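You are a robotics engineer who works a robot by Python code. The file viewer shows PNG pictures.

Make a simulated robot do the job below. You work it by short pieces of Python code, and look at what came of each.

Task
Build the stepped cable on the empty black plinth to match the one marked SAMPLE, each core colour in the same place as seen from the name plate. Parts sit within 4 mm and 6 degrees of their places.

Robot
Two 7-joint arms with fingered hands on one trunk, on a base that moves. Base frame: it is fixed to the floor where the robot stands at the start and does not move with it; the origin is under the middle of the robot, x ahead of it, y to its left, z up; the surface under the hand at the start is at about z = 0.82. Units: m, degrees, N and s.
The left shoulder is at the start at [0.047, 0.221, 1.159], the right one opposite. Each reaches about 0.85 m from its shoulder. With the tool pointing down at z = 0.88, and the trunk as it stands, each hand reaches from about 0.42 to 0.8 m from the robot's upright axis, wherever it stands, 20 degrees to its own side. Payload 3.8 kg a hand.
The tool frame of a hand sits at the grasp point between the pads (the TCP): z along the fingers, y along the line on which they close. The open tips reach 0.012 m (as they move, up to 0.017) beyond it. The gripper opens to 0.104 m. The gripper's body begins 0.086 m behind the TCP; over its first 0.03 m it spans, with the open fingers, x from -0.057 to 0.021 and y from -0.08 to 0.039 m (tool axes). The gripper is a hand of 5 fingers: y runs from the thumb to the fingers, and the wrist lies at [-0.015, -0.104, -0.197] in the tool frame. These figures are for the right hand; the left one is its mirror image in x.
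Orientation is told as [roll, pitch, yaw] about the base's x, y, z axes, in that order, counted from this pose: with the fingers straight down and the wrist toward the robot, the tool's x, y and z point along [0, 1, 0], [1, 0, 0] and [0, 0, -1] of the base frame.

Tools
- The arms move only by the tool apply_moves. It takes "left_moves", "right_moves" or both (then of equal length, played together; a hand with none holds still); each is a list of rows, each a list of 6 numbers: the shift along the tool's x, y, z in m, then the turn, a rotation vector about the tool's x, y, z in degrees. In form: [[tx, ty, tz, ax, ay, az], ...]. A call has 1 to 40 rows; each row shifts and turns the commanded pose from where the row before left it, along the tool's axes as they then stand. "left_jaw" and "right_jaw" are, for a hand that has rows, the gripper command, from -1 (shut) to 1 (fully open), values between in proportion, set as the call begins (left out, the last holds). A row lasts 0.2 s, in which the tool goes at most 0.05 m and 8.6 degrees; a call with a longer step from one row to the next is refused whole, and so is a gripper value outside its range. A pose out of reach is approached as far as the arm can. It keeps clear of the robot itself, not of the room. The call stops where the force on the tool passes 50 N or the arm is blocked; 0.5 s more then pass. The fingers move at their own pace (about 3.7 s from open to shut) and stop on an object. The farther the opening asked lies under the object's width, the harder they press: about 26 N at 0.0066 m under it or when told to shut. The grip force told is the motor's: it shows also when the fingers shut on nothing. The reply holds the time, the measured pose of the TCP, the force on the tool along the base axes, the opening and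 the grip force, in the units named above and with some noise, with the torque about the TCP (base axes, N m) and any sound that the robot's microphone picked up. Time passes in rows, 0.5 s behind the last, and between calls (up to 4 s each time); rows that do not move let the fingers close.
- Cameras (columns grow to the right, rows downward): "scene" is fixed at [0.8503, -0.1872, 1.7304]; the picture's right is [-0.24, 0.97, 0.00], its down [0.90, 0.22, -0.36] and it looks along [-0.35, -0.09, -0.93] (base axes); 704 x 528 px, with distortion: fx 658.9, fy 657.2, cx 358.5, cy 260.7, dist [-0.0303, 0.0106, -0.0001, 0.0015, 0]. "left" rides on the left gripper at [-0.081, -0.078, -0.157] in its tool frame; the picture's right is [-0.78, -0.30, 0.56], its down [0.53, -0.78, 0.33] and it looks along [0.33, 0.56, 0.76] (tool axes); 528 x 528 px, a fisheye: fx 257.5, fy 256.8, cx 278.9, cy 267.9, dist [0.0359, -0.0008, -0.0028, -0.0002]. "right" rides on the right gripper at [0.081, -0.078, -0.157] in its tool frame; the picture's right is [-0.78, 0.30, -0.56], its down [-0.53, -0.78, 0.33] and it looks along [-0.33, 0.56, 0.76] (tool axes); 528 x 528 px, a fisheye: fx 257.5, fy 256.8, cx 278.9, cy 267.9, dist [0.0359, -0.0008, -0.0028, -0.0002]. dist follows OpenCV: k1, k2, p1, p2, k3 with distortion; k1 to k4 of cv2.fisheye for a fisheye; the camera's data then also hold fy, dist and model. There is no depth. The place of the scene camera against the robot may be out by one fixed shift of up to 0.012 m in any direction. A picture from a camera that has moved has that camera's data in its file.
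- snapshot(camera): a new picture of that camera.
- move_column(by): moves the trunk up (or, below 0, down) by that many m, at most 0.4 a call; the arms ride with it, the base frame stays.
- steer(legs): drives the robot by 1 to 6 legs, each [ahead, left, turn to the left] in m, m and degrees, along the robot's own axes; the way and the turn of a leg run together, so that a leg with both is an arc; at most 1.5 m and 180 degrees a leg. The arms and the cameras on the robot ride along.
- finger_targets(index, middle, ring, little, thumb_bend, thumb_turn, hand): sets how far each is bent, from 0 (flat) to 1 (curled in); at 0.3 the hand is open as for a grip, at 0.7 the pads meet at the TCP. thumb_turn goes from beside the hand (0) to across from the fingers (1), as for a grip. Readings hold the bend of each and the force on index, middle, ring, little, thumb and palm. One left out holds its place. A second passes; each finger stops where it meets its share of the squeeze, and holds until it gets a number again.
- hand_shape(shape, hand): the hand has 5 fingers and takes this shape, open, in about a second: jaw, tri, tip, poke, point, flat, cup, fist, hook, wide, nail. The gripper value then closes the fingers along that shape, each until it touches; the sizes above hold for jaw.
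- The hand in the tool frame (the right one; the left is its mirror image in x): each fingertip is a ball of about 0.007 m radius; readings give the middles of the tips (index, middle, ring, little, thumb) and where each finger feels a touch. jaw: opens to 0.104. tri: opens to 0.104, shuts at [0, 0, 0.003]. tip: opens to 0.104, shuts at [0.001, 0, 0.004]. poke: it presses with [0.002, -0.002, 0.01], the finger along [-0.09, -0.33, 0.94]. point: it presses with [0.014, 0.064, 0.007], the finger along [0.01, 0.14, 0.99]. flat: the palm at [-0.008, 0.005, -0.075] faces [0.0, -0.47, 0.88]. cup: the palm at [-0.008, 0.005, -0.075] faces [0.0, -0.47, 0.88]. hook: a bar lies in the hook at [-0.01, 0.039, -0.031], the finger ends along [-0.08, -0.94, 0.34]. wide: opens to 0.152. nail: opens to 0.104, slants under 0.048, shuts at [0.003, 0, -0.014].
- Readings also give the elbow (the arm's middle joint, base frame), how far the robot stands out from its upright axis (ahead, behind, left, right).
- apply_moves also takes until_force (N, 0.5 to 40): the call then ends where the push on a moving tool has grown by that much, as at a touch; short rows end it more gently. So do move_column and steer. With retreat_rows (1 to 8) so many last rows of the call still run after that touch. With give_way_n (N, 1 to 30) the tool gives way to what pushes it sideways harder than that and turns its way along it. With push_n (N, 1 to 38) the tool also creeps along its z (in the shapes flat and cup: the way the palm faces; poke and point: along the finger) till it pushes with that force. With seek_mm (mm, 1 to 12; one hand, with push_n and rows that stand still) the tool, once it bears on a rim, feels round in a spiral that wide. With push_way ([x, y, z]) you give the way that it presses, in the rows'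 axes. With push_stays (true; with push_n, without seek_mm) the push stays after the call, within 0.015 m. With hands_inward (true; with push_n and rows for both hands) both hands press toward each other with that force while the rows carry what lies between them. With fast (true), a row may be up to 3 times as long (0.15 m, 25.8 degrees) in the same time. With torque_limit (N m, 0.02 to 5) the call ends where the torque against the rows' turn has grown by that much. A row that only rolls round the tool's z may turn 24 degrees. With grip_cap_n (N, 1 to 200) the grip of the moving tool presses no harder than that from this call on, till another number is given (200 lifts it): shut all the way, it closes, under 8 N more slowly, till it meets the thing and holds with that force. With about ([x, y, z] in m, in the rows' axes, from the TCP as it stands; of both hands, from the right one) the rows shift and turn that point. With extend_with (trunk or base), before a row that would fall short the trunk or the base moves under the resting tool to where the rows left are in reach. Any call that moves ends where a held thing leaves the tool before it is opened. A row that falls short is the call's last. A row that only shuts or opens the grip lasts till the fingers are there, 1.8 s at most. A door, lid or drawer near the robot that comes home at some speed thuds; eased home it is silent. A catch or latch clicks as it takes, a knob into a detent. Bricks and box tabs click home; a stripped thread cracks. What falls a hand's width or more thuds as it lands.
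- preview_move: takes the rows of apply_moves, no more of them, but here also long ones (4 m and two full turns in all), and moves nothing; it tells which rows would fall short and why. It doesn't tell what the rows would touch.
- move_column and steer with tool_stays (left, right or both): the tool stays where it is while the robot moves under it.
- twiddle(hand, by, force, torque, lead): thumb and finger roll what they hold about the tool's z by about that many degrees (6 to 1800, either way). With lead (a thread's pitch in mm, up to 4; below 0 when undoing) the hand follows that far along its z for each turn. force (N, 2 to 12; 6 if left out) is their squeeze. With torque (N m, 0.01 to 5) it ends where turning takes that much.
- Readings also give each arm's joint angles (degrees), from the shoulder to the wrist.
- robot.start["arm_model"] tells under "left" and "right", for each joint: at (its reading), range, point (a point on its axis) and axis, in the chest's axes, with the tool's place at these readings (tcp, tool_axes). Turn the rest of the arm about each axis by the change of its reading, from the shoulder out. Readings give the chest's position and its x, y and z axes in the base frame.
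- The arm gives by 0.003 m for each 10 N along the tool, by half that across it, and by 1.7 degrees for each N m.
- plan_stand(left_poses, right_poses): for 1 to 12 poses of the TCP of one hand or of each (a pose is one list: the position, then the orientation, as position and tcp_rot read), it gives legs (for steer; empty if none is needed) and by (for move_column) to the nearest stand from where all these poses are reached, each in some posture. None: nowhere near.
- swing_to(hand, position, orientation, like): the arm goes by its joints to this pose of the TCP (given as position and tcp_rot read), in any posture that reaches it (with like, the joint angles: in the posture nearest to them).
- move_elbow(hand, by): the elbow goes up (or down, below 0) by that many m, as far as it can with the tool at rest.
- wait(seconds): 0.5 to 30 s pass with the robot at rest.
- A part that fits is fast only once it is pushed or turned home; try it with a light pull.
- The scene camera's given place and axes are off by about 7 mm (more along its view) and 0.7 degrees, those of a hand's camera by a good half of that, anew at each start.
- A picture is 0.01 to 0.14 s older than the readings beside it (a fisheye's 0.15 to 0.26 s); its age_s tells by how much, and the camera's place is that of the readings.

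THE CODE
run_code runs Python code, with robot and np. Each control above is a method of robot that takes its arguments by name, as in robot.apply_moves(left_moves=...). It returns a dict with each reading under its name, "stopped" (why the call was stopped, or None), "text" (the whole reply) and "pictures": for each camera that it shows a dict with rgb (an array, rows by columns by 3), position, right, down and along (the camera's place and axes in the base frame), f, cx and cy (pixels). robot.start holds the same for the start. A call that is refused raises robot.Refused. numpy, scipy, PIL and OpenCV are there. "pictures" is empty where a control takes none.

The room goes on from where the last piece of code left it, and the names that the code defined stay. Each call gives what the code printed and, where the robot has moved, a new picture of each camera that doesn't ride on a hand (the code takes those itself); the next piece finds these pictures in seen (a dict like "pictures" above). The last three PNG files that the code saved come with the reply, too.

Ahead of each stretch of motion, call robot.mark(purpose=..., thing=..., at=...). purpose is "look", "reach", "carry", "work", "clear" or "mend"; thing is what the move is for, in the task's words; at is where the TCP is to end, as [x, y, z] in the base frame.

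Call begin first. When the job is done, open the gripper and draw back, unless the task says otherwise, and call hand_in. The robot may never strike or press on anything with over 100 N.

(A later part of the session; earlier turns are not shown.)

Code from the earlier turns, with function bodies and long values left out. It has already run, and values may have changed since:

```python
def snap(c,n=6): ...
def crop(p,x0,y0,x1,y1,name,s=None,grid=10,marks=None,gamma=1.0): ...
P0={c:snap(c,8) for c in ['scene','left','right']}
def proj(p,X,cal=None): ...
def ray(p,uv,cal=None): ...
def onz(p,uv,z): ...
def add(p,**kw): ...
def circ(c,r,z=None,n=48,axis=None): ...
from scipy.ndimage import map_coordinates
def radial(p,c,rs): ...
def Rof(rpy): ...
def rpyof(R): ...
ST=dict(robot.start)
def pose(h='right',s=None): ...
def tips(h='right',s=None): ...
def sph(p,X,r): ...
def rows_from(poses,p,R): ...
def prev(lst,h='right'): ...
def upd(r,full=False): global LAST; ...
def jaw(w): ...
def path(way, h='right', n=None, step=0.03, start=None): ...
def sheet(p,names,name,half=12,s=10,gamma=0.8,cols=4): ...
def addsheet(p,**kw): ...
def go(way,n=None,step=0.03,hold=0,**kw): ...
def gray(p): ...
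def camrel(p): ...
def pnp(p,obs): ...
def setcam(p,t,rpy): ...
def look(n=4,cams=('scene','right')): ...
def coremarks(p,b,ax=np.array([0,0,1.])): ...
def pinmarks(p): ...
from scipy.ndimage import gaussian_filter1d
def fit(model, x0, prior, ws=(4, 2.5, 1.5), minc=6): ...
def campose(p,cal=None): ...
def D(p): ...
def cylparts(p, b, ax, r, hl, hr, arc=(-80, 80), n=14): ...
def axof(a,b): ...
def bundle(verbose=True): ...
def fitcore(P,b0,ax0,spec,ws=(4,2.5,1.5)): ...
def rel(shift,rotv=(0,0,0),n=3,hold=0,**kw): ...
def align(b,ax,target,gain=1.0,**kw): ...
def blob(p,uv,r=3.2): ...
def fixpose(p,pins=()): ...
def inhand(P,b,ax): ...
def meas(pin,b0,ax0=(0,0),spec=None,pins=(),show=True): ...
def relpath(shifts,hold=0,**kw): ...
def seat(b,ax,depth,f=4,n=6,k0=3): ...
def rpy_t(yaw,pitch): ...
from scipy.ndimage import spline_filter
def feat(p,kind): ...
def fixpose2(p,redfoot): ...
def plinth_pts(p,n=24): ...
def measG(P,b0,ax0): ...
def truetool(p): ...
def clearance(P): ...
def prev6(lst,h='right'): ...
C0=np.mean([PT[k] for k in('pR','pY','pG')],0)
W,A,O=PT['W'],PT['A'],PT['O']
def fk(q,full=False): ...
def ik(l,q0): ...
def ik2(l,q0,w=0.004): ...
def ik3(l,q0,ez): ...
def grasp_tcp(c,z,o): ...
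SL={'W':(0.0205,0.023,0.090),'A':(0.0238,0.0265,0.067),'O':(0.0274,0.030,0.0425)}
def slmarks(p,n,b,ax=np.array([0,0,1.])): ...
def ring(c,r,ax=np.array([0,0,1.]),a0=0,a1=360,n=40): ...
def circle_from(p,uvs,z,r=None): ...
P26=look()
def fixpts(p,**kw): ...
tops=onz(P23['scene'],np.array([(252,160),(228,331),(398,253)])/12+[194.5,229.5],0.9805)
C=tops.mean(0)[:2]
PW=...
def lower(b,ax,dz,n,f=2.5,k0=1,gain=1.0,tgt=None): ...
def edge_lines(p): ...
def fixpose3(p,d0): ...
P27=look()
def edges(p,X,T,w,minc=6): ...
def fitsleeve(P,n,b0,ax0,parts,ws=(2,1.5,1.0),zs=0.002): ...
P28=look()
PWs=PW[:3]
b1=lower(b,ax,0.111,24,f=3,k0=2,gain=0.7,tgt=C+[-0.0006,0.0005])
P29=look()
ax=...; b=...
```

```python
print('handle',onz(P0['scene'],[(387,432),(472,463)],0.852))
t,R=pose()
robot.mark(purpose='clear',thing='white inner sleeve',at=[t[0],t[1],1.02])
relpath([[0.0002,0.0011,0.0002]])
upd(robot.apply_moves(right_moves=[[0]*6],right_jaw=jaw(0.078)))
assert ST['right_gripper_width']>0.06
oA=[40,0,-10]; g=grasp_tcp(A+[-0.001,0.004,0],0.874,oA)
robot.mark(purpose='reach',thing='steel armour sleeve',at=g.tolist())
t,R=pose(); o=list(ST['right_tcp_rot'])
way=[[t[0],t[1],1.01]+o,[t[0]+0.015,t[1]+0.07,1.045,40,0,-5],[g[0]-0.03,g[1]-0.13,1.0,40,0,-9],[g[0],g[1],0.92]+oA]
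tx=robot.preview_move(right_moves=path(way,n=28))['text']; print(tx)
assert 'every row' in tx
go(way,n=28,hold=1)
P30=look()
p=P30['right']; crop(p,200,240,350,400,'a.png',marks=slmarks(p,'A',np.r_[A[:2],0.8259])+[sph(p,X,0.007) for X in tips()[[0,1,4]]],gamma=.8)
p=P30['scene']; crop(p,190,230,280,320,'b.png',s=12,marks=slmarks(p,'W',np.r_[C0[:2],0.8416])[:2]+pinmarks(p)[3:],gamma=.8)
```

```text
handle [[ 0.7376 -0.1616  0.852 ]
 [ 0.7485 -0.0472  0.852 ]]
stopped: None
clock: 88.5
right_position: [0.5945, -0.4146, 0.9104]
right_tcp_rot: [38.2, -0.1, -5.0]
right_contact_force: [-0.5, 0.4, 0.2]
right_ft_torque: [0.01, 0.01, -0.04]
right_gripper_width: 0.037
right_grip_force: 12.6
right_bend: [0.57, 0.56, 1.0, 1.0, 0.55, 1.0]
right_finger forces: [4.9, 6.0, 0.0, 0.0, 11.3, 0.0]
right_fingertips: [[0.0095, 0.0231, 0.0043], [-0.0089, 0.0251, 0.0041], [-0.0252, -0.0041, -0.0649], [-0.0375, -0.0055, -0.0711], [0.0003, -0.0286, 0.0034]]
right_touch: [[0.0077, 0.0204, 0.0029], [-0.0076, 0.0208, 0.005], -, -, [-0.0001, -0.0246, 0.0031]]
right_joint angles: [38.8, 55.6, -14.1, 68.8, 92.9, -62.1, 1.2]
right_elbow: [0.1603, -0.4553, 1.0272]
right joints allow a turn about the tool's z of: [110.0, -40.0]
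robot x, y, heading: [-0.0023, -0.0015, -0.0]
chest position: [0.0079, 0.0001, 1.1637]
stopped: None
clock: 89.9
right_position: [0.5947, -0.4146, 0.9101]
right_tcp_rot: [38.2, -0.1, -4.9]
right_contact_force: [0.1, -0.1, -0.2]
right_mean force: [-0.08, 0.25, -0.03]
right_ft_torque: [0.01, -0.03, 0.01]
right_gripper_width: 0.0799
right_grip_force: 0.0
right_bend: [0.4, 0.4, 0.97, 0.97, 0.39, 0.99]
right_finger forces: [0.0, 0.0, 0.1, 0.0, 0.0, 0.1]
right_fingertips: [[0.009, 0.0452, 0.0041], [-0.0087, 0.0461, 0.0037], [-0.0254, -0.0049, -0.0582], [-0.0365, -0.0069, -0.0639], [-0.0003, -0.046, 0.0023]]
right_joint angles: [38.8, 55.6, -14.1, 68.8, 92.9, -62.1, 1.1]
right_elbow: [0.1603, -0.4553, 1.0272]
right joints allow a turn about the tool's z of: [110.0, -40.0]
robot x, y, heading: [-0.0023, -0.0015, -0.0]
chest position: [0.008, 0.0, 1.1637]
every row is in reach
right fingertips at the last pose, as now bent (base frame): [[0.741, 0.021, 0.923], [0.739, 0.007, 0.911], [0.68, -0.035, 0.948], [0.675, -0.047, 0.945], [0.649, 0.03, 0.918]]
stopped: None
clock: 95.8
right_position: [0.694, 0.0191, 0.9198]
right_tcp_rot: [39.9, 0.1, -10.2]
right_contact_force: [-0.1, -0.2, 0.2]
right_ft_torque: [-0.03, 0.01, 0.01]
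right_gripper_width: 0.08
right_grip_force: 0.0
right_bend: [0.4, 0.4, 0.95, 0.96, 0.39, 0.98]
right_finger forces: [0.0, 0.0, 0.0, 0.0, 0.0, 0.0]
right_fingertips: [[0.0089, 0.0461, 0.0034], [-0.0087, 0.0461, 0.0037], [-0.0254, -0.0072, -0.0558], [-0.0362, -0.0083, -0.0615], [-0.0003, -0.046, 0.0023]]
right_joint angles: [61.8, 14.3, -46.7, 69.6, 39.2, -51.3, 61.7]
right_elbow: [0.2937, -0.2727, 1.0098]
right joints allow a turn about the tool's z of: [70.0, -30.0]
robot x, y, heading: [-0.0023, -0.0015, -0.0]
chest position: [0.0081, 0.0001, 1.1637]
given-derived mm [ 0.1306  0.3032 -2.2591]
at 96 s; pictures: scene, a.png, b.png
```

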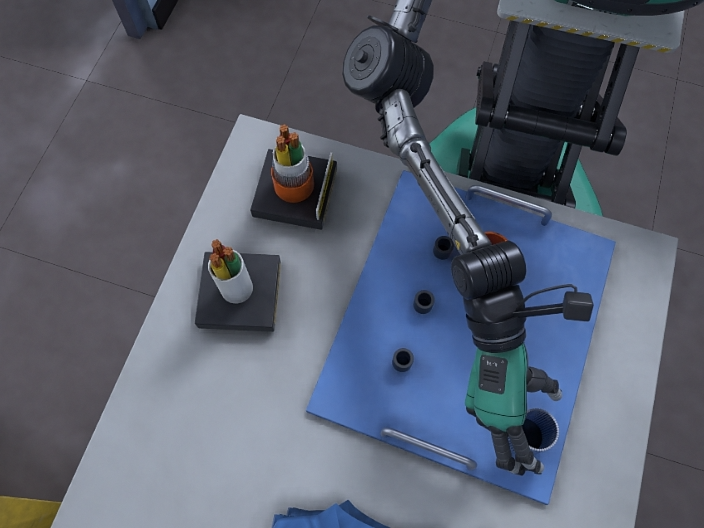

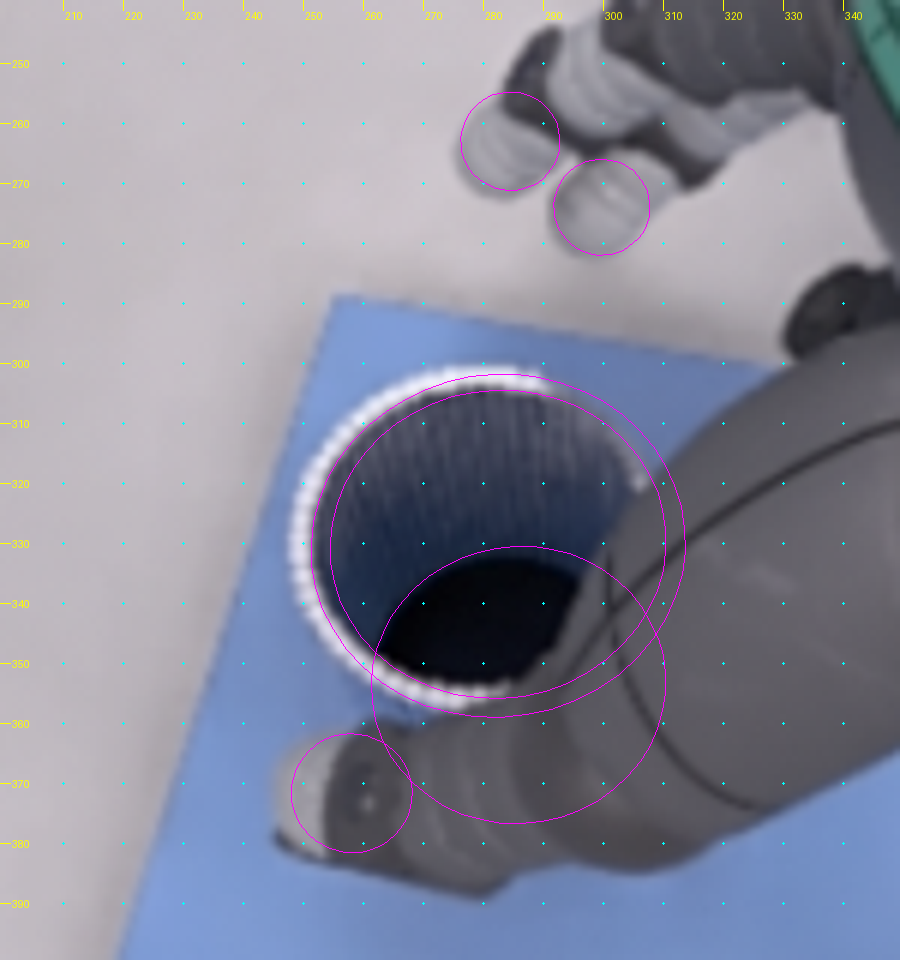

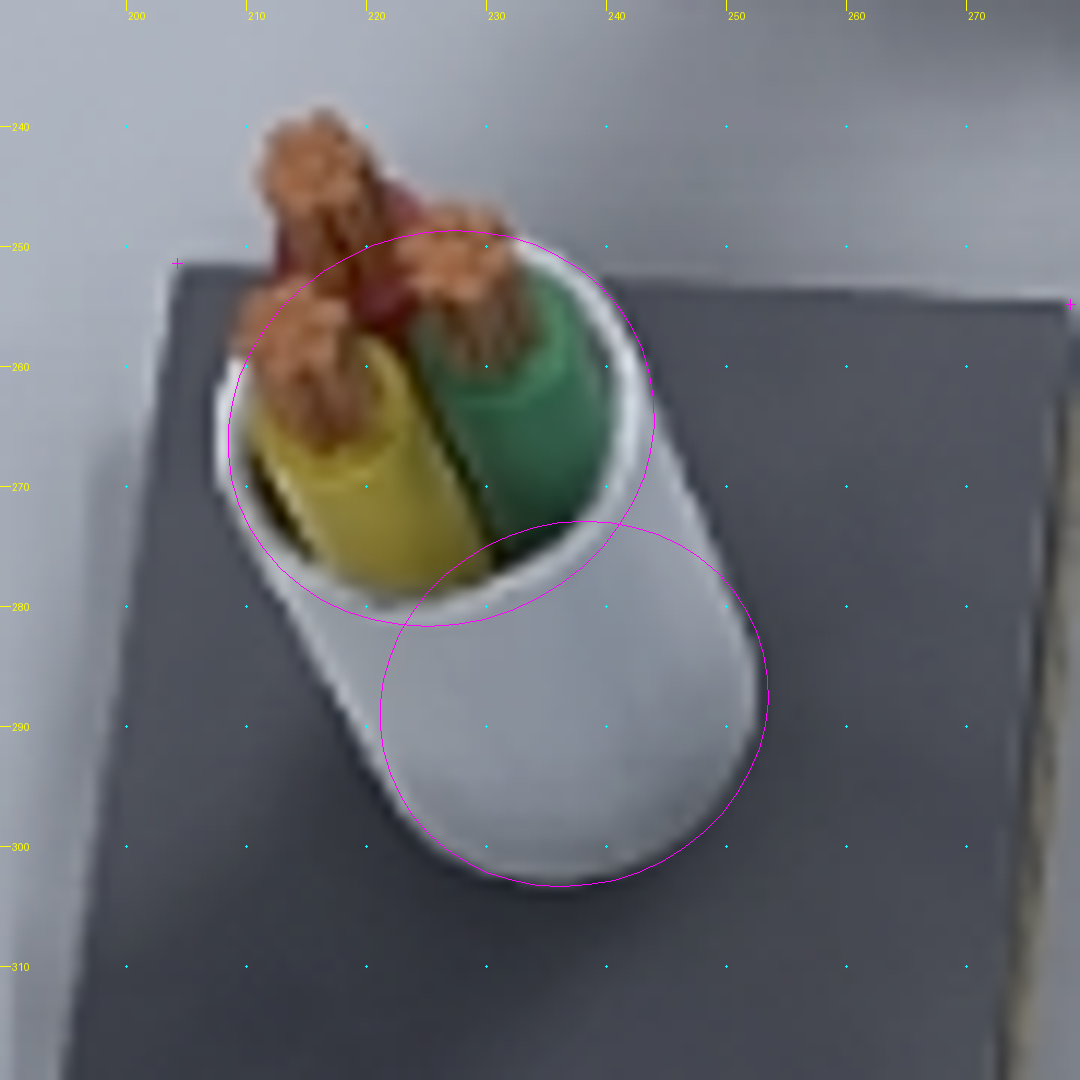

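```python
bW,axW=fitsleeve(P30,'W',[0.594,-0.4155,0.8416],[0,0],[('scene','out',(70,140,12)),('scene','in',(-60,110,24)),('scene','sil',((0.005,0.08),(0.005,0.08),(-85,85)))],zs=0.0002)
px=np.array([(289,540),(470,365),(545,374),(340,425),(330,647),(450,710),(648,480)])/6+[199.5,239.5]
cA,e=circle_from(P30['right'],px,0.893); print(cA,e)
g=grasp_tcp(cA,0.874,oA)
go([[g[0],g[1],0.902]+oA,list(g)+oA],n=6)
upd(robot.apply_moves(right_moves=[[0]*6]*2,right_jaw=-1,grip_cap_n=12))
P31=look()
p=P31['right']; crop(p,200,230,360,400,'a.png',marks=slmarks(p,'A',[cA[0],cA[1],0.8259])+[sph(p,X,0.007) for X in tips()[[0,1,4]]],gamma=.8)
p=P31['scene']; crop(p,440,370,580,510,'b.png',marks=slmarks(p,'A',np.r_[A[:2],0.8259]),gamma=.8)
```

```text
fit n 84 med abs px 0.0985219139430364
foot [ 0.5942 -0.4157  0.8416] tilt deg [-0.1325  0.016 ] ri,ro 20.56521654590908 23.06348291954369 bias [-0.07 -0.01  0.05] sd mm [0.2082 0.1897 0.2   ]
foot-C [ 0.3001 -0.8611] top-C [ 0.092 -0.836]
in hand: foot mm [-392.0339  -21.0392 -225.8111] axis [36.7461 -0.2332]
[0.6945 0.0215 0.0265] 0.0006029380259369374
stopped: None
clock: 98.0
right_position: [0.6956, 0.0208, 0.8735]
right_tcp_rot: [39.9, 0.0, -10.2]
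right_contact_force: [0.5, 0.2, 0.2]
right_ft_torque: [-0.02, 0.0, -0.03]
right_gripper_width: 0.08
right_grip_force: 0.1
right_bend: [0.4, 0.4, 0.95, 0.96, 0.39, 0.98]
right_finger forces: [0.1, 0.0, 0.0, 0.0, 0.1, 0.0]
right_fingertips: [[0.0089, 0.0461, 0.0034], [-0.0087, 0.0461, 0.0037], [-0.0254, -0.0072, -0.0558], [-0.0362, -0.0083, -0.0615], [-0.0003, -0.046, 0.0023]]
right_joint angles: [58.8, 13.1, -47.3, 65.5, 38.1, -45.7, 59.9]
right_elbow: [0.2849, -0.266, 0.9899]
right joints allow a turn about the tool's z of: [70.0, -20.0]
robot x, y, heading: [-0.0023, -0.0015, -0.0]
chest position: [0.008, 0.0001, 1.1637]
stopped: None
clock: 100.5
right_position: [0.6959, 0.021, 0.8734]
right_tcp_rot: [39.9, 0.0, -10.2]
right_contact_force: [0.2, -0.6, -0.4]
right_mean force: [0.38, 0.0, -0.01]
right_ft_torque: [0.02, -0.07, 0.0]
right_gripper_width: 0.0426
right_grip_force: 12.0
right_bend: [0.56, 0.55, 1.0, 1.0, 0.52, 1.0]
right_finger forces: [5.2, 6.8, 0.0, 0.1, 11.2, 0.0]
right_fingertips: [[0.0099, 0.0249, 0.0041], [-0.0084, 0.027, 0.0037], [-0.0253, -0.0074, -0.0617], [-0.036, -0.0068, -0.0677], [-0.0009, -0.0355, 0.0035]]
right_touch: [[0.0077, 0.0214, 0.0026], [-0.0093, 0.022, 0.004], -, -, [0.0001, -0.0304, 0.0033]]
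right_joint angles: [58.8, 13.0, -47.3, 65.5, 38.0, -45.7, 59.9]
right_elbow: [0.2849, -0.266, 0.9899]
right joints allow a turn about the tool's z of: [70.0, -20.0]
robot x, y, heading: [-0.0023, -0.0015, -0.0]
chest position: [0.0082, 0.0001, 1.1637]
given-derived mm [-1.2726 -0.3502 -0.7231]
at 101 s; pictures: scene, a.png, b.png
```

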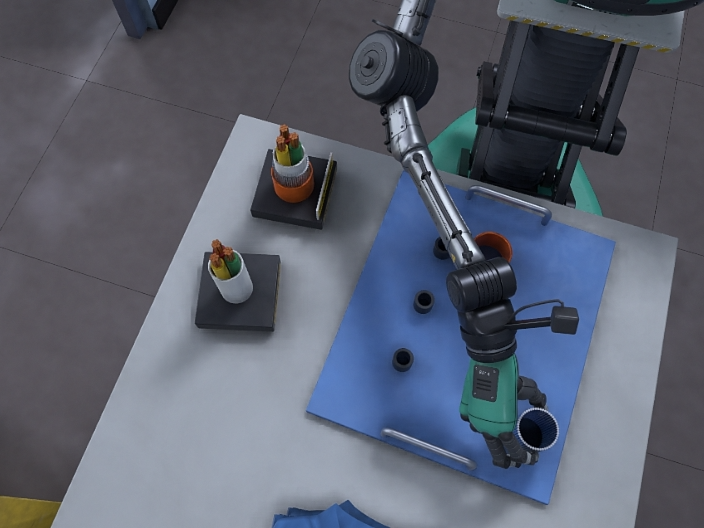

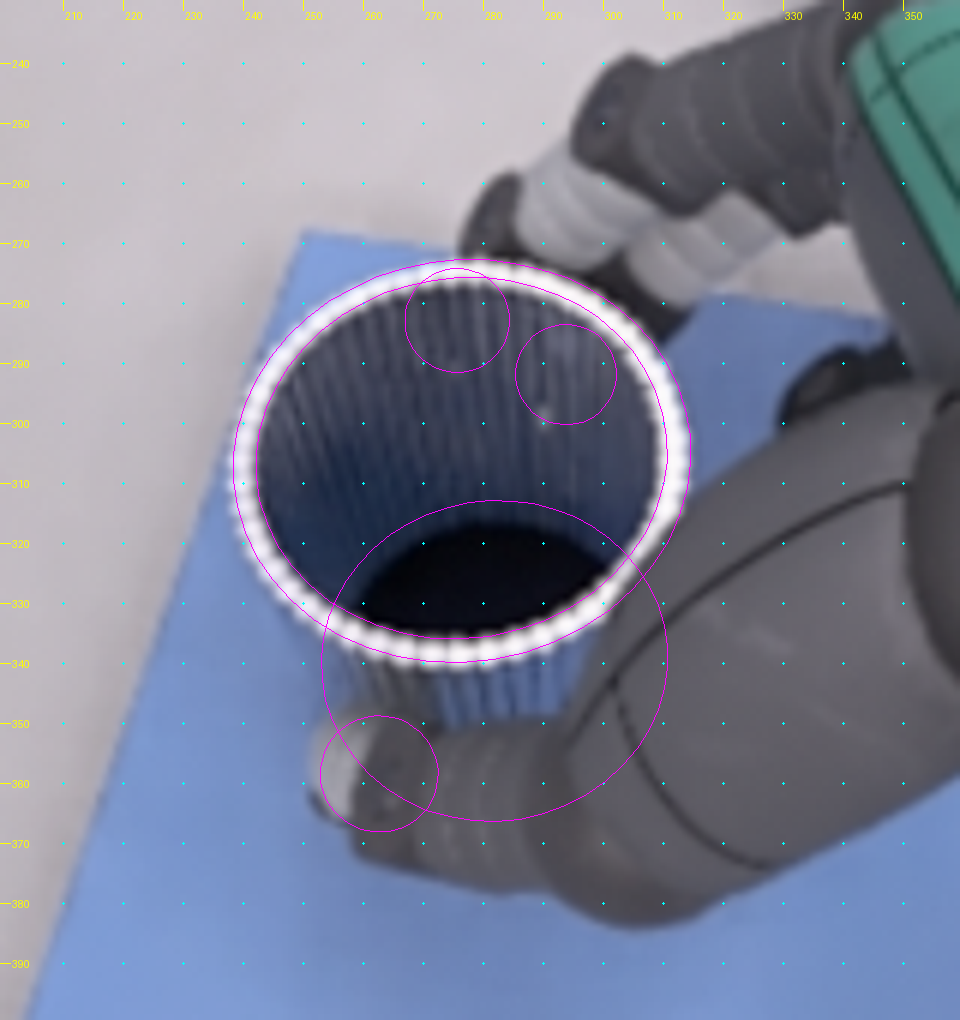

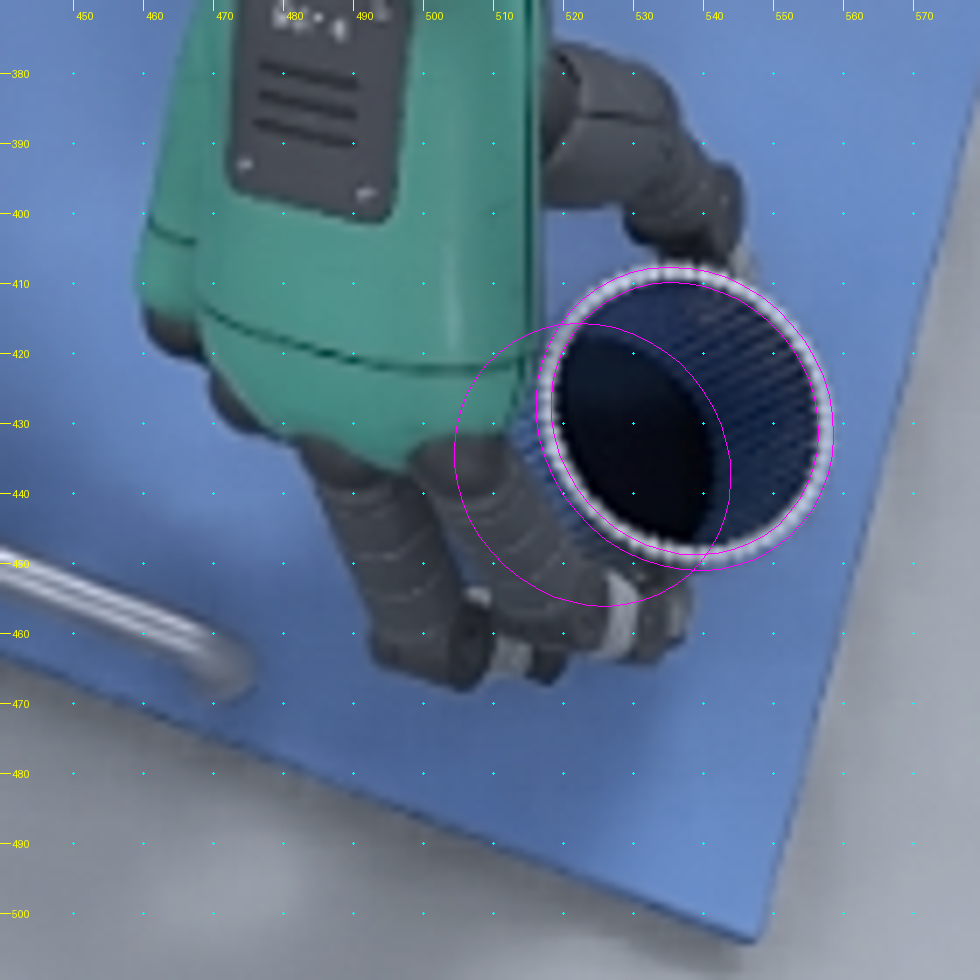

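```python
C=(bW+axW*0.06)[:2]; print(C)
t,R=pose(); h=[0.5972,-0.4128,1.04]; o2=[40,0,-5]
robot.mark(purpose='carry',thing='steel armour sleeve',at=[h[0],h[1],0.889])
way=[[t[0],t[1],0.905]+oA,[t[0]-0.025,t[1]-0.11,1.0,40,0,-9],[h[0]+0.015,h[1]+0.08,1.06,40,0,-5],h+o2]
tx=robot.preview_move(right_moves=path(way,n=26))['text']; print(tx)
assert 'every row' in tx
go(way,n=26,hold=2)
P32=look(); fixpose3(P32['right'],P26['right']['d'])
t,R=pose(); b=np.r_[C,t[2]-0.0475]
p=P32['right']; crop(p,215,250,345,420,'a.png',marks=slmarks(p,'A',b)+pinmarks(p),gamma=.8)
p=P32['scene']; crop(p,170,185,280,320,'b.png',marks=slmarks(p,'A',b),gamma=.8)
```

```text
[ 0.5941 -0.4157]
every row is in reach
right fingertips at the last pose, as now bent (base frame): [[0.622, -0.407, 1.042], [0.623, -0.421, 1.03], [0.584, -0.472, 1.07], [0.583, -0.484, 1.068], [0.562, -0.409, 1.037]]
stopped: None
clock: 106.3
right_position: [0.5969, -0.4137, 1.0381]
right_tcp_rot: [40.1, 0.1, -4.9]
right_contact_force: [-0.2, 0.1, -1.6]
right_mean force: [0.22, -0.38, -1.65]
right_ft_torque: [-0.02, 0.0, 0.01]
right_gripper_width: 0.0426
right_grip_force: 12.5
right_bend: [0.56, 0.55, 1.0, 1.0, 0.54, 1.0]
right_finger forces: [5.4, 6.3, 0.0, 0.0, 11.7, 0.0]
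right_fingertips: [[0.0099, 0.0249, 0.0041], [-0.0084, 0.027, 0.0037], [-0.025, -0.0052, -0.0655], [-0.0371, -0.0065, -0.0694], [-0.001, -0.035, 0.0033]]
right_touch: [[0.0079, 0.0213, 0.0033], [-0.0086, 0.0225, 0.0041], -, -, [-0.0013, -0.0292, 0.003]]
right_joint angles: [53.2, 58.5, -14.7, 70.6, 91.3, -74.2, 11.5]
right_elbow: [0.1804, -0.4665, 1.0677]
right joints allow a turn about the tool's z of: [100.0, -50.0]
robot x, y, heading: [-0.0023, -0.0015, -0.0]
chest position: [0.0082, -0.0002, 1.1637]
given-derived mm [ 0.2273 -0.1008 -0.0248]
fit n 59 med abs px 0.12050420621135113
pic pose fix [ 1.64 -4.41 -1.66] [ 0.27  0.21 -0.  ] bias -0.13120427874205684
at 106 s; pictures: scene, a.png, b.png
```

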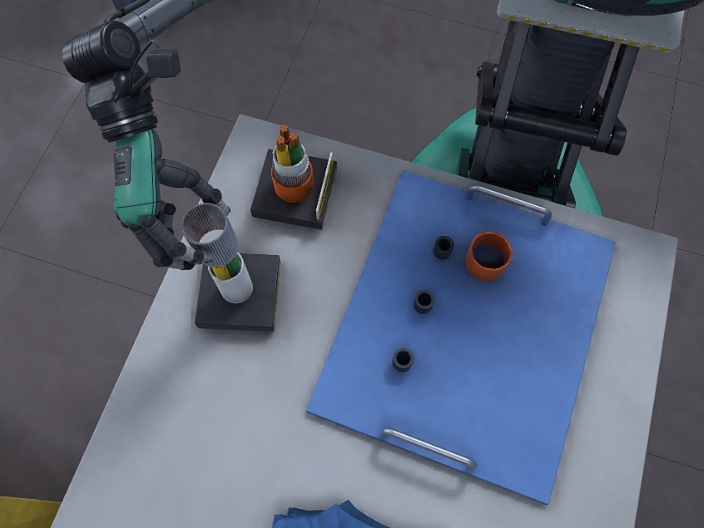

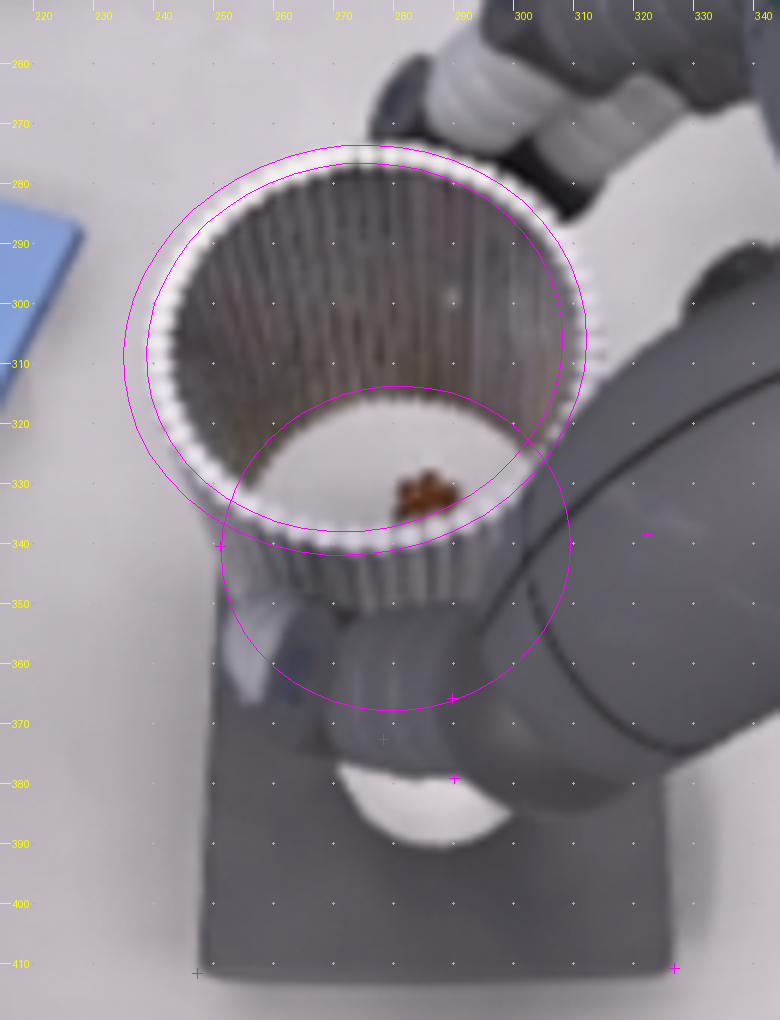

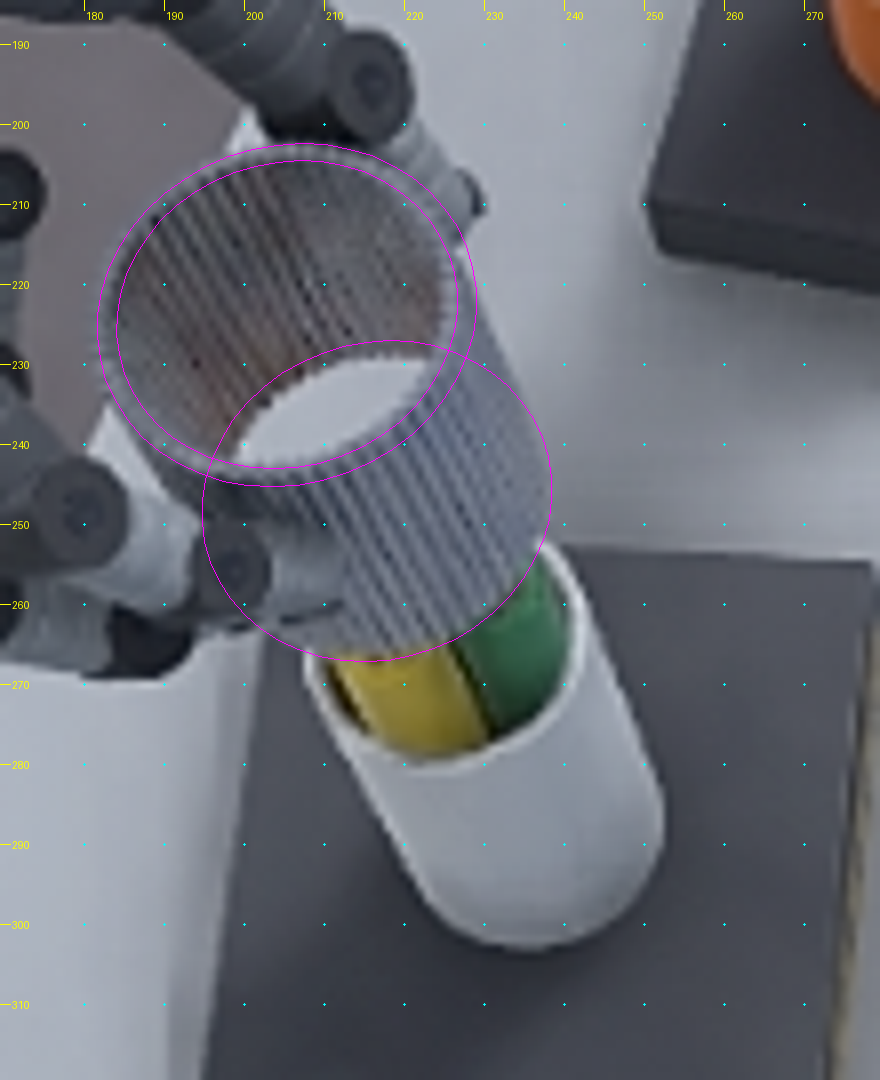

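```python
def fitsleeve(P,n,b0,ax0,parts,ws=(2,1.5,1.0),zs=0.002,box=(175,210,275,320)):
    ri,ro,h=SL[n]
    for p in P.values():
        if 'spl' not in p: p['spl']=[spline_filter(p['rgb'][:,:,k].astype(float),3) for k in range(3)]
    PP={c:dict(P[c],pol=-1) for c in P}
    def model(x):
        b=x[:3]; ax=axof(*x[3:5]); out=[]
        for i,(c,kind,a) in enumerate(parts):
            p=P[c]
            if kind=='in': X,T=ring(b+ax*h,ri+x[5],ax,*a); p=PP[c]
            elif kind=='inb': X,T=ring(b,ri+x[5],ax,*a)
            elif kind=='out': X,T=ring(b+ax*h,ro+x[6],ax,*a)
            else: X,T=cylparts(p,b,ax,ro+x[6],*a)
            out.append((p,D(p),X,T,x[7+i]))
        return out
    x,sd,mk=fit(model,np.r_[b0,ax0,0,0,np.zeros(len(parts))],[.01,.01,zs,.1,.1,.0003,.0002]+[.15]*len(parts),ws,minc=5)
    b=x[:3]; ax=axof(*x[3:5])
    print('foot',b,'tilt deg',np.degrees(x[3:5]),'ri,ro',(ri+x[5])*1000,(ro+x[6])*1000,'bias',x[7:].round(2),'sd mm',sd[:3]*1000); print('foot-C',(b[:2]-C)*1000,'top-C',((b+ax*h)[:2]-C)*1000)
    p=P['right']; crop(p,215,250,345,420,'a.png',marks=slmarks(p,n,b,ax)[1:]+mk.get('right',[])+pinmarks(p)[3:]+[proj(p,X) for X in tops],gamma=.9)
    p=P['scene']; crop(p,*box,'b.png',marks=slmarks(p,n,b,ax)[:2]+mk['scene'],gamma=.8)
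    return b,ax
b=np.r_[C+[0,-0.0008],pose()[0][2]-0.0478]
b1=lower(b,np.array([0,0,1.]),b[2]-0.937,11,k0=2)
P33=look(); fixpose3(P33['right'],P26['right']['d'])
PA=[('scene','in',(0,360)),('scene','out',(110,290)),('scene','sil',((0.025,0.06),(0.005,0.06),(-50,85)))]
b,ax=fitsleeve(P33,'A',b1,[0,0],PA,zs=0.0003,ws=(1.5,1.2,1.0))
```

```text
trim [0.  0.8 0. ] [0. 0. 0.]
stopped: None
clock: 108.9
right_position: [0.5972, -0.4143, 0.9866]
right_tcp_rot: [40.2, 0.0, -5.0]
right_contact_force: [-0.1, 0.6, -2.4]
right_ft_torque: [0.0, -0.04, -0.01]
right_gripper_width: 0.0421
right_grip_force: 11.8
right_bend: [0.56, 0.55, 1.0, 1.0, 0.53, 1.0]
right_finger forces: [5.9, 6.3, 0.0, 0.0, 12.0, 0.0]
right_fingertips: [[0.0099, 0.0249, 0.0041], [-0.0086, 0.0262, 0.0052], [-0.025, -0.0052, -0.0655], [-0.0371, -0.0065, -0.0694], [0.0004, -0.035, 0.0031]]
right_touch: [[0.0083, 0.0196, 0.0031], [-0.0078, 0.022, 0.0049], -, -, [0.0004, -0.0294, 0.0032]]
right_joint angles: [46.0, 57.4, -13.2, 70.6, 92.1, -69.3, 7.7]
right_elbow: [0.1706, -0.4639, 1.0466]
right joints allow a turn about the tool's z of: [110.0, -50.0]
robot x, y, heading: [-0.0023, -0.0015, -0.0]
chest position: [0.0077, -0.0017, 1.1625]
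given-derived mm [-1.1905  0.6319 -0.9208]
fit n 59 med abs px 0.09911942857266884
pic pose fix [ 1.42 -3.39 -0.34] [0.28 0.22 0.08] bias -0.0796446708672861
fit n 112 med abs px 0.18605335721229319
foot [ 0.5938 -0.4127  0.9388] tilt deg [ 0.276  -4.2951] ri,ro 24.001599372545755 26.10121253998547 bias [-0.04  0.13  0.08] sd mm [0.228  0.2243 0.3007]
foot-C [-0.3251  2.9699] top-C [-0.0032 -2.0386]
at 109 s; pictures: scene, a.png, b.png
```

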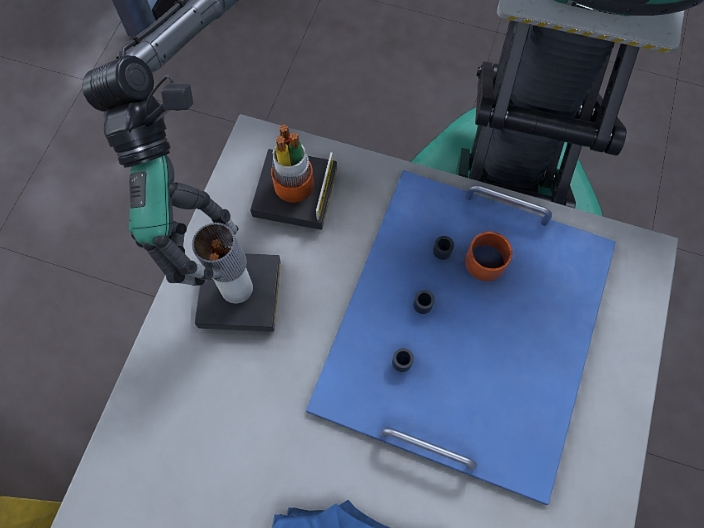

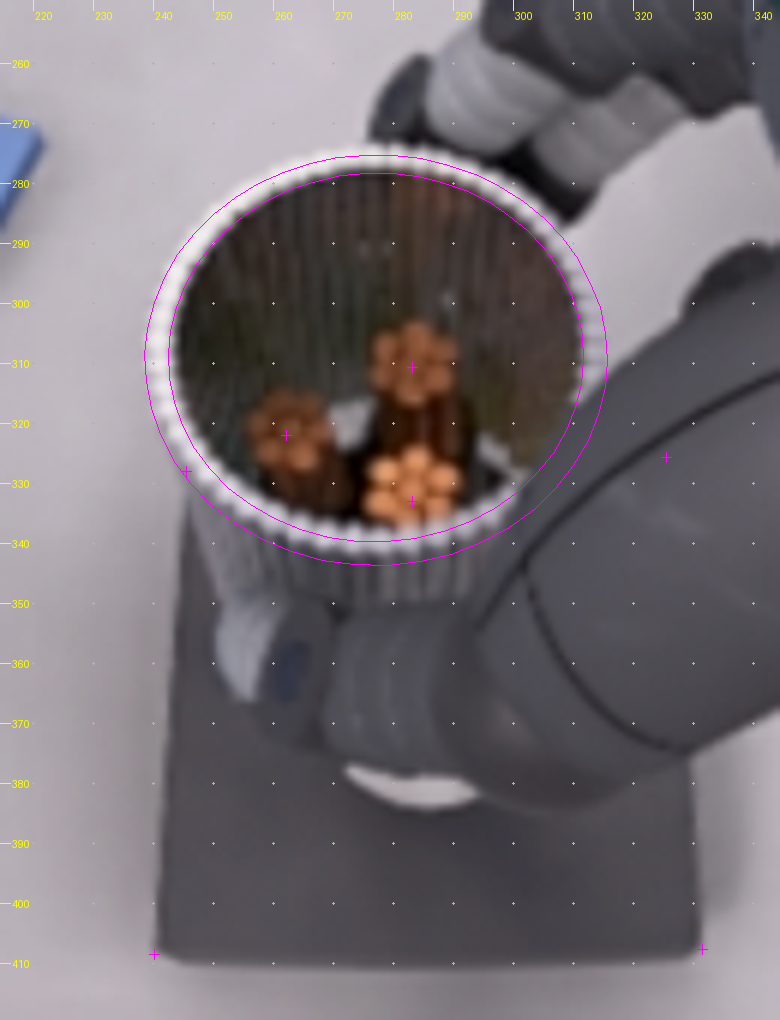

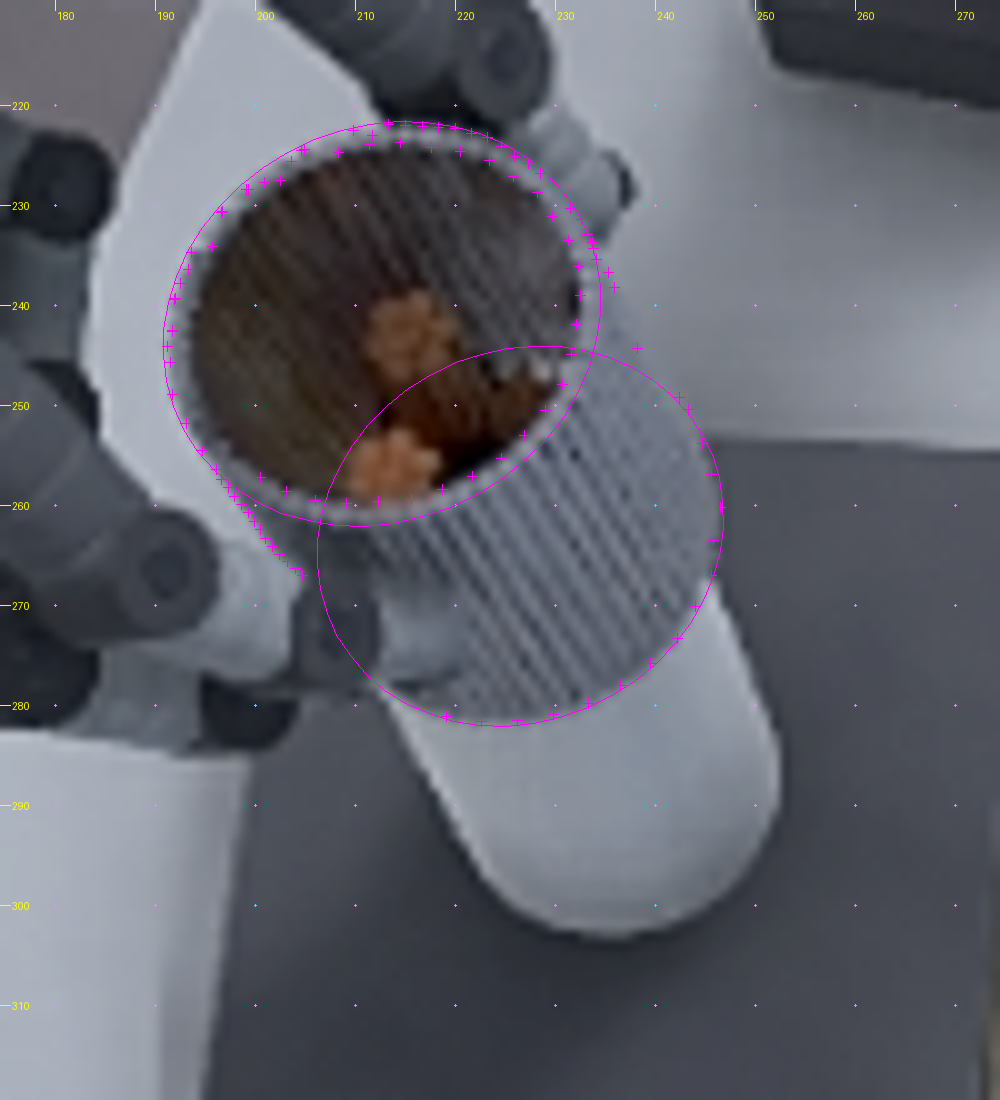

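```python
_=fitsleeve(P32,'A',np.r_[C,0.9903],[0,0],PA,zs=0.0003,ws=(1.5,1.2,1.0))
align(b,ax,np.r_[C,0.9365],n=4,hold=1)
P34=look(); fixpose3(P34['right'],P26['right']['d'])
b,ax=fitsleeve(P34,'A',np.r_[C,pose()[0][2]-0.0478],[0,0],PA,zs=0.0003,ws=(1.5,1.2,1.0))
```

```text
fit n 100 med abs px 0.36059130315487564
foot [ 0.5943 -0.4169  0.9903] tilt deg [-0.3406  0.9195] ri,ro 24.570386446556956 26.33228448166898 bias [-0.09  0.22 -0.06] sd mm [0.275  0.2606 0.2998]
foot-C [ 0.2209 -1.2031] top-C [-0.1773 -0.128 ]
shift mm [ 0.0952  0.6064 -2.2811] rot [-4.2831 -0.2753  0.    ]
stopped: None
clock: 110.0
right_position: [0.598, -0.4119, 0.984]
right_tcp_rot: [36.0, -0.9, -4.8]
right_contact_force: [0.7, -0.5, -1.7]
right_ft_torque: [0.02, 0.0, 0.01]
right_gripper_width: 0.0424
right_grip_force: 12.2
right_bend: [0.56, 0.55, 1.0, 1.0, 0.51, 1.0]
right_finger forces: [5.5, 6.3, 0.1, 0.1, 11.7, 0.0]
right_fingertips: [[0.0099, 0.0249, 0.0041], [-0.0086, 0.0271, 0.005], [-0.025, -0.0052, -0.0655], [-0.0371, -0.0065, -0.0694], [-0.0009, -0.0346, 0.0031]]
right_touch: [[0.0081, 0.0203, 0.0036], [-0.0077, 0.0215, 0.0046], -, -, [-0.0013, -0.0301, 0.0025]]
right_joint angles: [45.5, 58.5, -14.2, 73.6, 89.2, -68.1, 8.5]
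right_elbow: [0.1692, -0.4684, 1.0485]
right joints allow a turn about the tool's z of: [110.0, -50.0]
robot x, y, heading: [-0.0023, -0.0015, -0.0]
chest position: [0.0075, -0.0016, 1.1625]
given-derived mm [-1.8409  1.2907 -0.5718]
fit n 58 med abs px 0.09439667612981276
pic pose fix [ 0.9  -3.41 -0.95] [0.28 0.23 0.08] bias -0.10548455189940652
fit n 112 med abs px 0.09905163054864545
foot [ 0.5945 -0.4155  0.9362] tilt deg [-0.783   0.6342] ri,ro 23.69488668904732 26.198265877435478 bias [0.03 0.13 0.02] sd mm [0.2374 0.2042 0.3005]
foot-C [0.343  0.2182] top-C [-0.5724  0.9597]
at 110 s; pictures: scene, a.png, b.png
```

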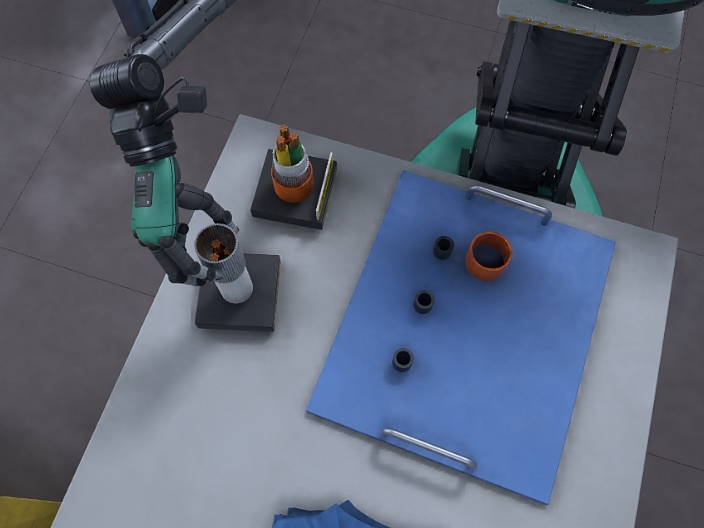

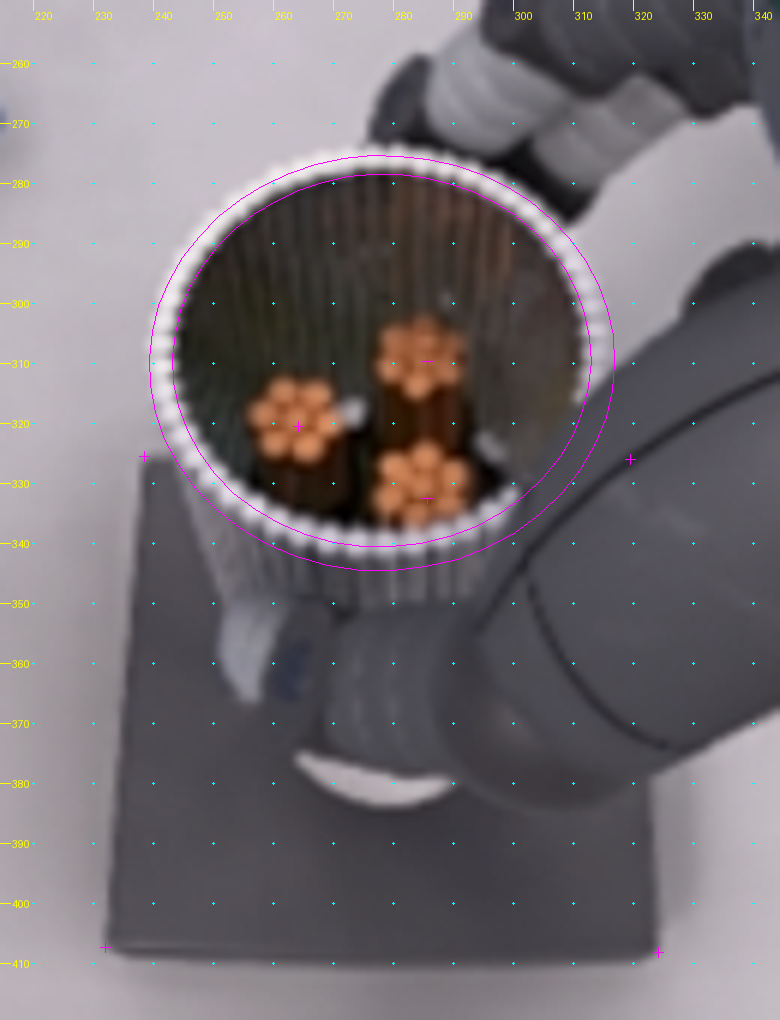

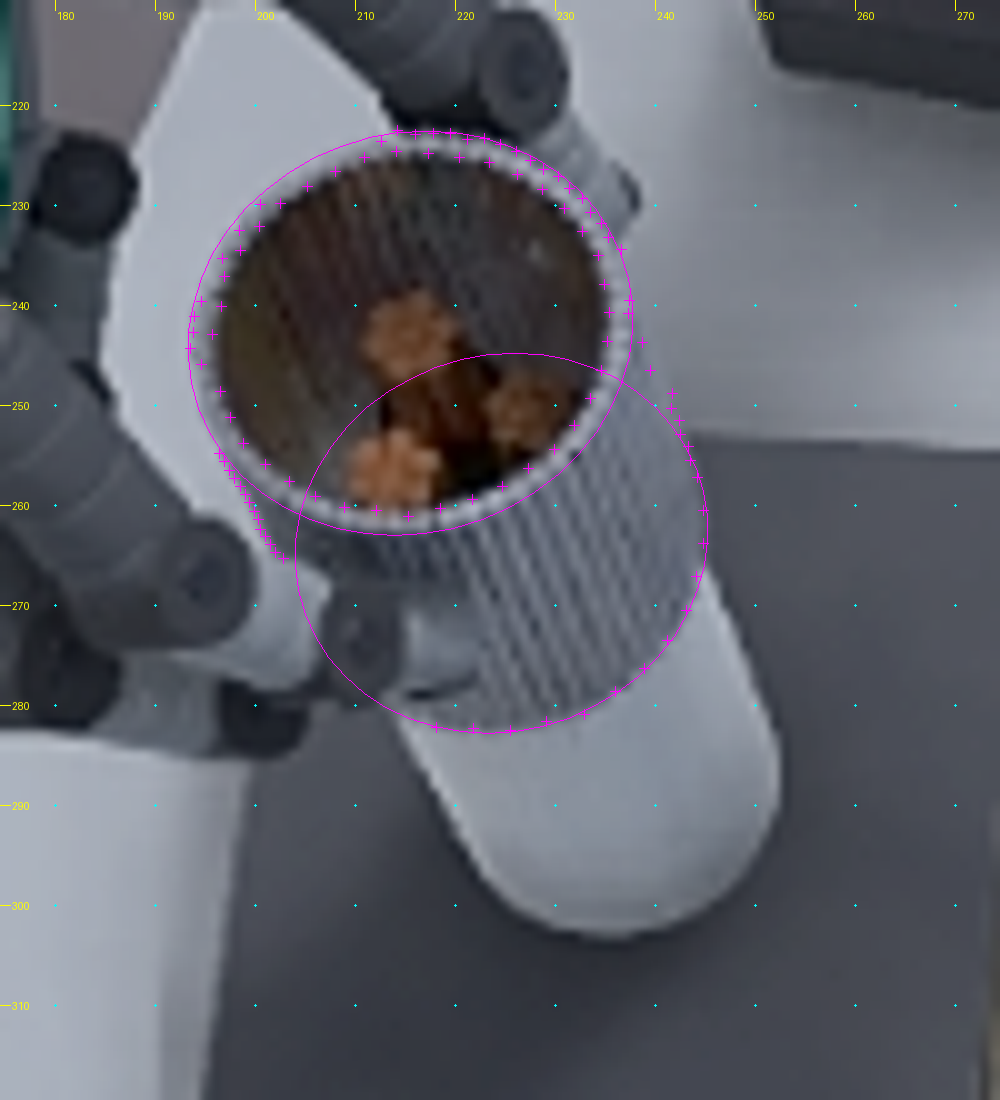

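```python
z0=pose()[0][2]
ds=[0.002,0.004,0.006,0.008,0.011]+list(np.arange(0.015,0.0901,0.005))+[0.093,0.0955,0.098]
relpath([[0,-0.0002,-d] for d in ds],until_force=3)
P35=look(); fixpose3(P35['right'],P26['right']['d'])
b,ax=fitsleeve(P35,'A',np.r_[C,pose()[0][2]-0.0478],[0,0],PA,zs=0.0003,ws=(1.5,1.2,1.0))
```

```text
stopped: stopped in row 24 (right hand): the force on the tool changed by as much as was asked; the commanded pose now lies on the row's line, as far along as the tool got
clock: 115.5
right_position: [0.5971, -0.4137, 0.8895]
right_tcp_rot: [35.9, -0.7, -4.8]
right_contact_force: [-0.6, -0.2, 0.2]
right_ft_torque: [0.03, 0.0, -0.03]
right_gripper_width: 0.0429
right_grip_force: 12.4
right_bend: [0.56, 0.55, 1.0, 1.0, 0.53, 1.0]
right_finger forces: [5.0, 6.8, 0.0, 0.0, 12.3, 0.1]
right_fingertips: [[0.0099, 0.0249, 0.0041], [-0.0092, 0.0257, 0.0054], [-0.025, -0.0052, -0.0655], [-0.0371, -0.0065, -0.0694], [-0.0009, -0.0346, 0.0031]]
right_touch: [[0.0078, 0.0196, 0.003], [-0.0095, 0.0222, 0.0052], -, -, [-0.0006, -0.0296, 0.0033]]
right_joint angles: [37.8, 54.6, -14.5, 68.8, 90.6, -60.2, -0.2]
right_elbow: [0.1601, -0.4532, 1.0206]
right joints allow a turn about the tool's z of: [110.0, -40.0]
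robot x, y, heading: [-0.0023, -0.0015, -0.0]
chest position: [0.0074, -0.0016, 1.1624]
stopped in row 24 (right hand): the force on the tool changed by as much as was asked; the commanded pose now lies on the row's line, as far along as the tool got
given-derived mm [ 0.1295  2.1371 -0.3987]
fit n 54 med abs px 0.09910700311130943
pic pose fix [ 1.96 -2.73 -0.31] [0.26 0.23 0.06] bias -0.11246099033369948
fit n 95 med abs px 0.3502926201729582
foot [ 0.5945 -0.4158  0.8417] tilt deg [-0.1205 -0.5037] ri,ro 24.709929190526765 26.32458781271903 bias [-0.1   0.01  0.16] sd mm [0.316  0.2623 0.3   ]
foot-C [ 0.4123 -0.1008] top-C [ 0.2714 -0.6898]
at 116 s; pictures: scene, a.png, b.png
```

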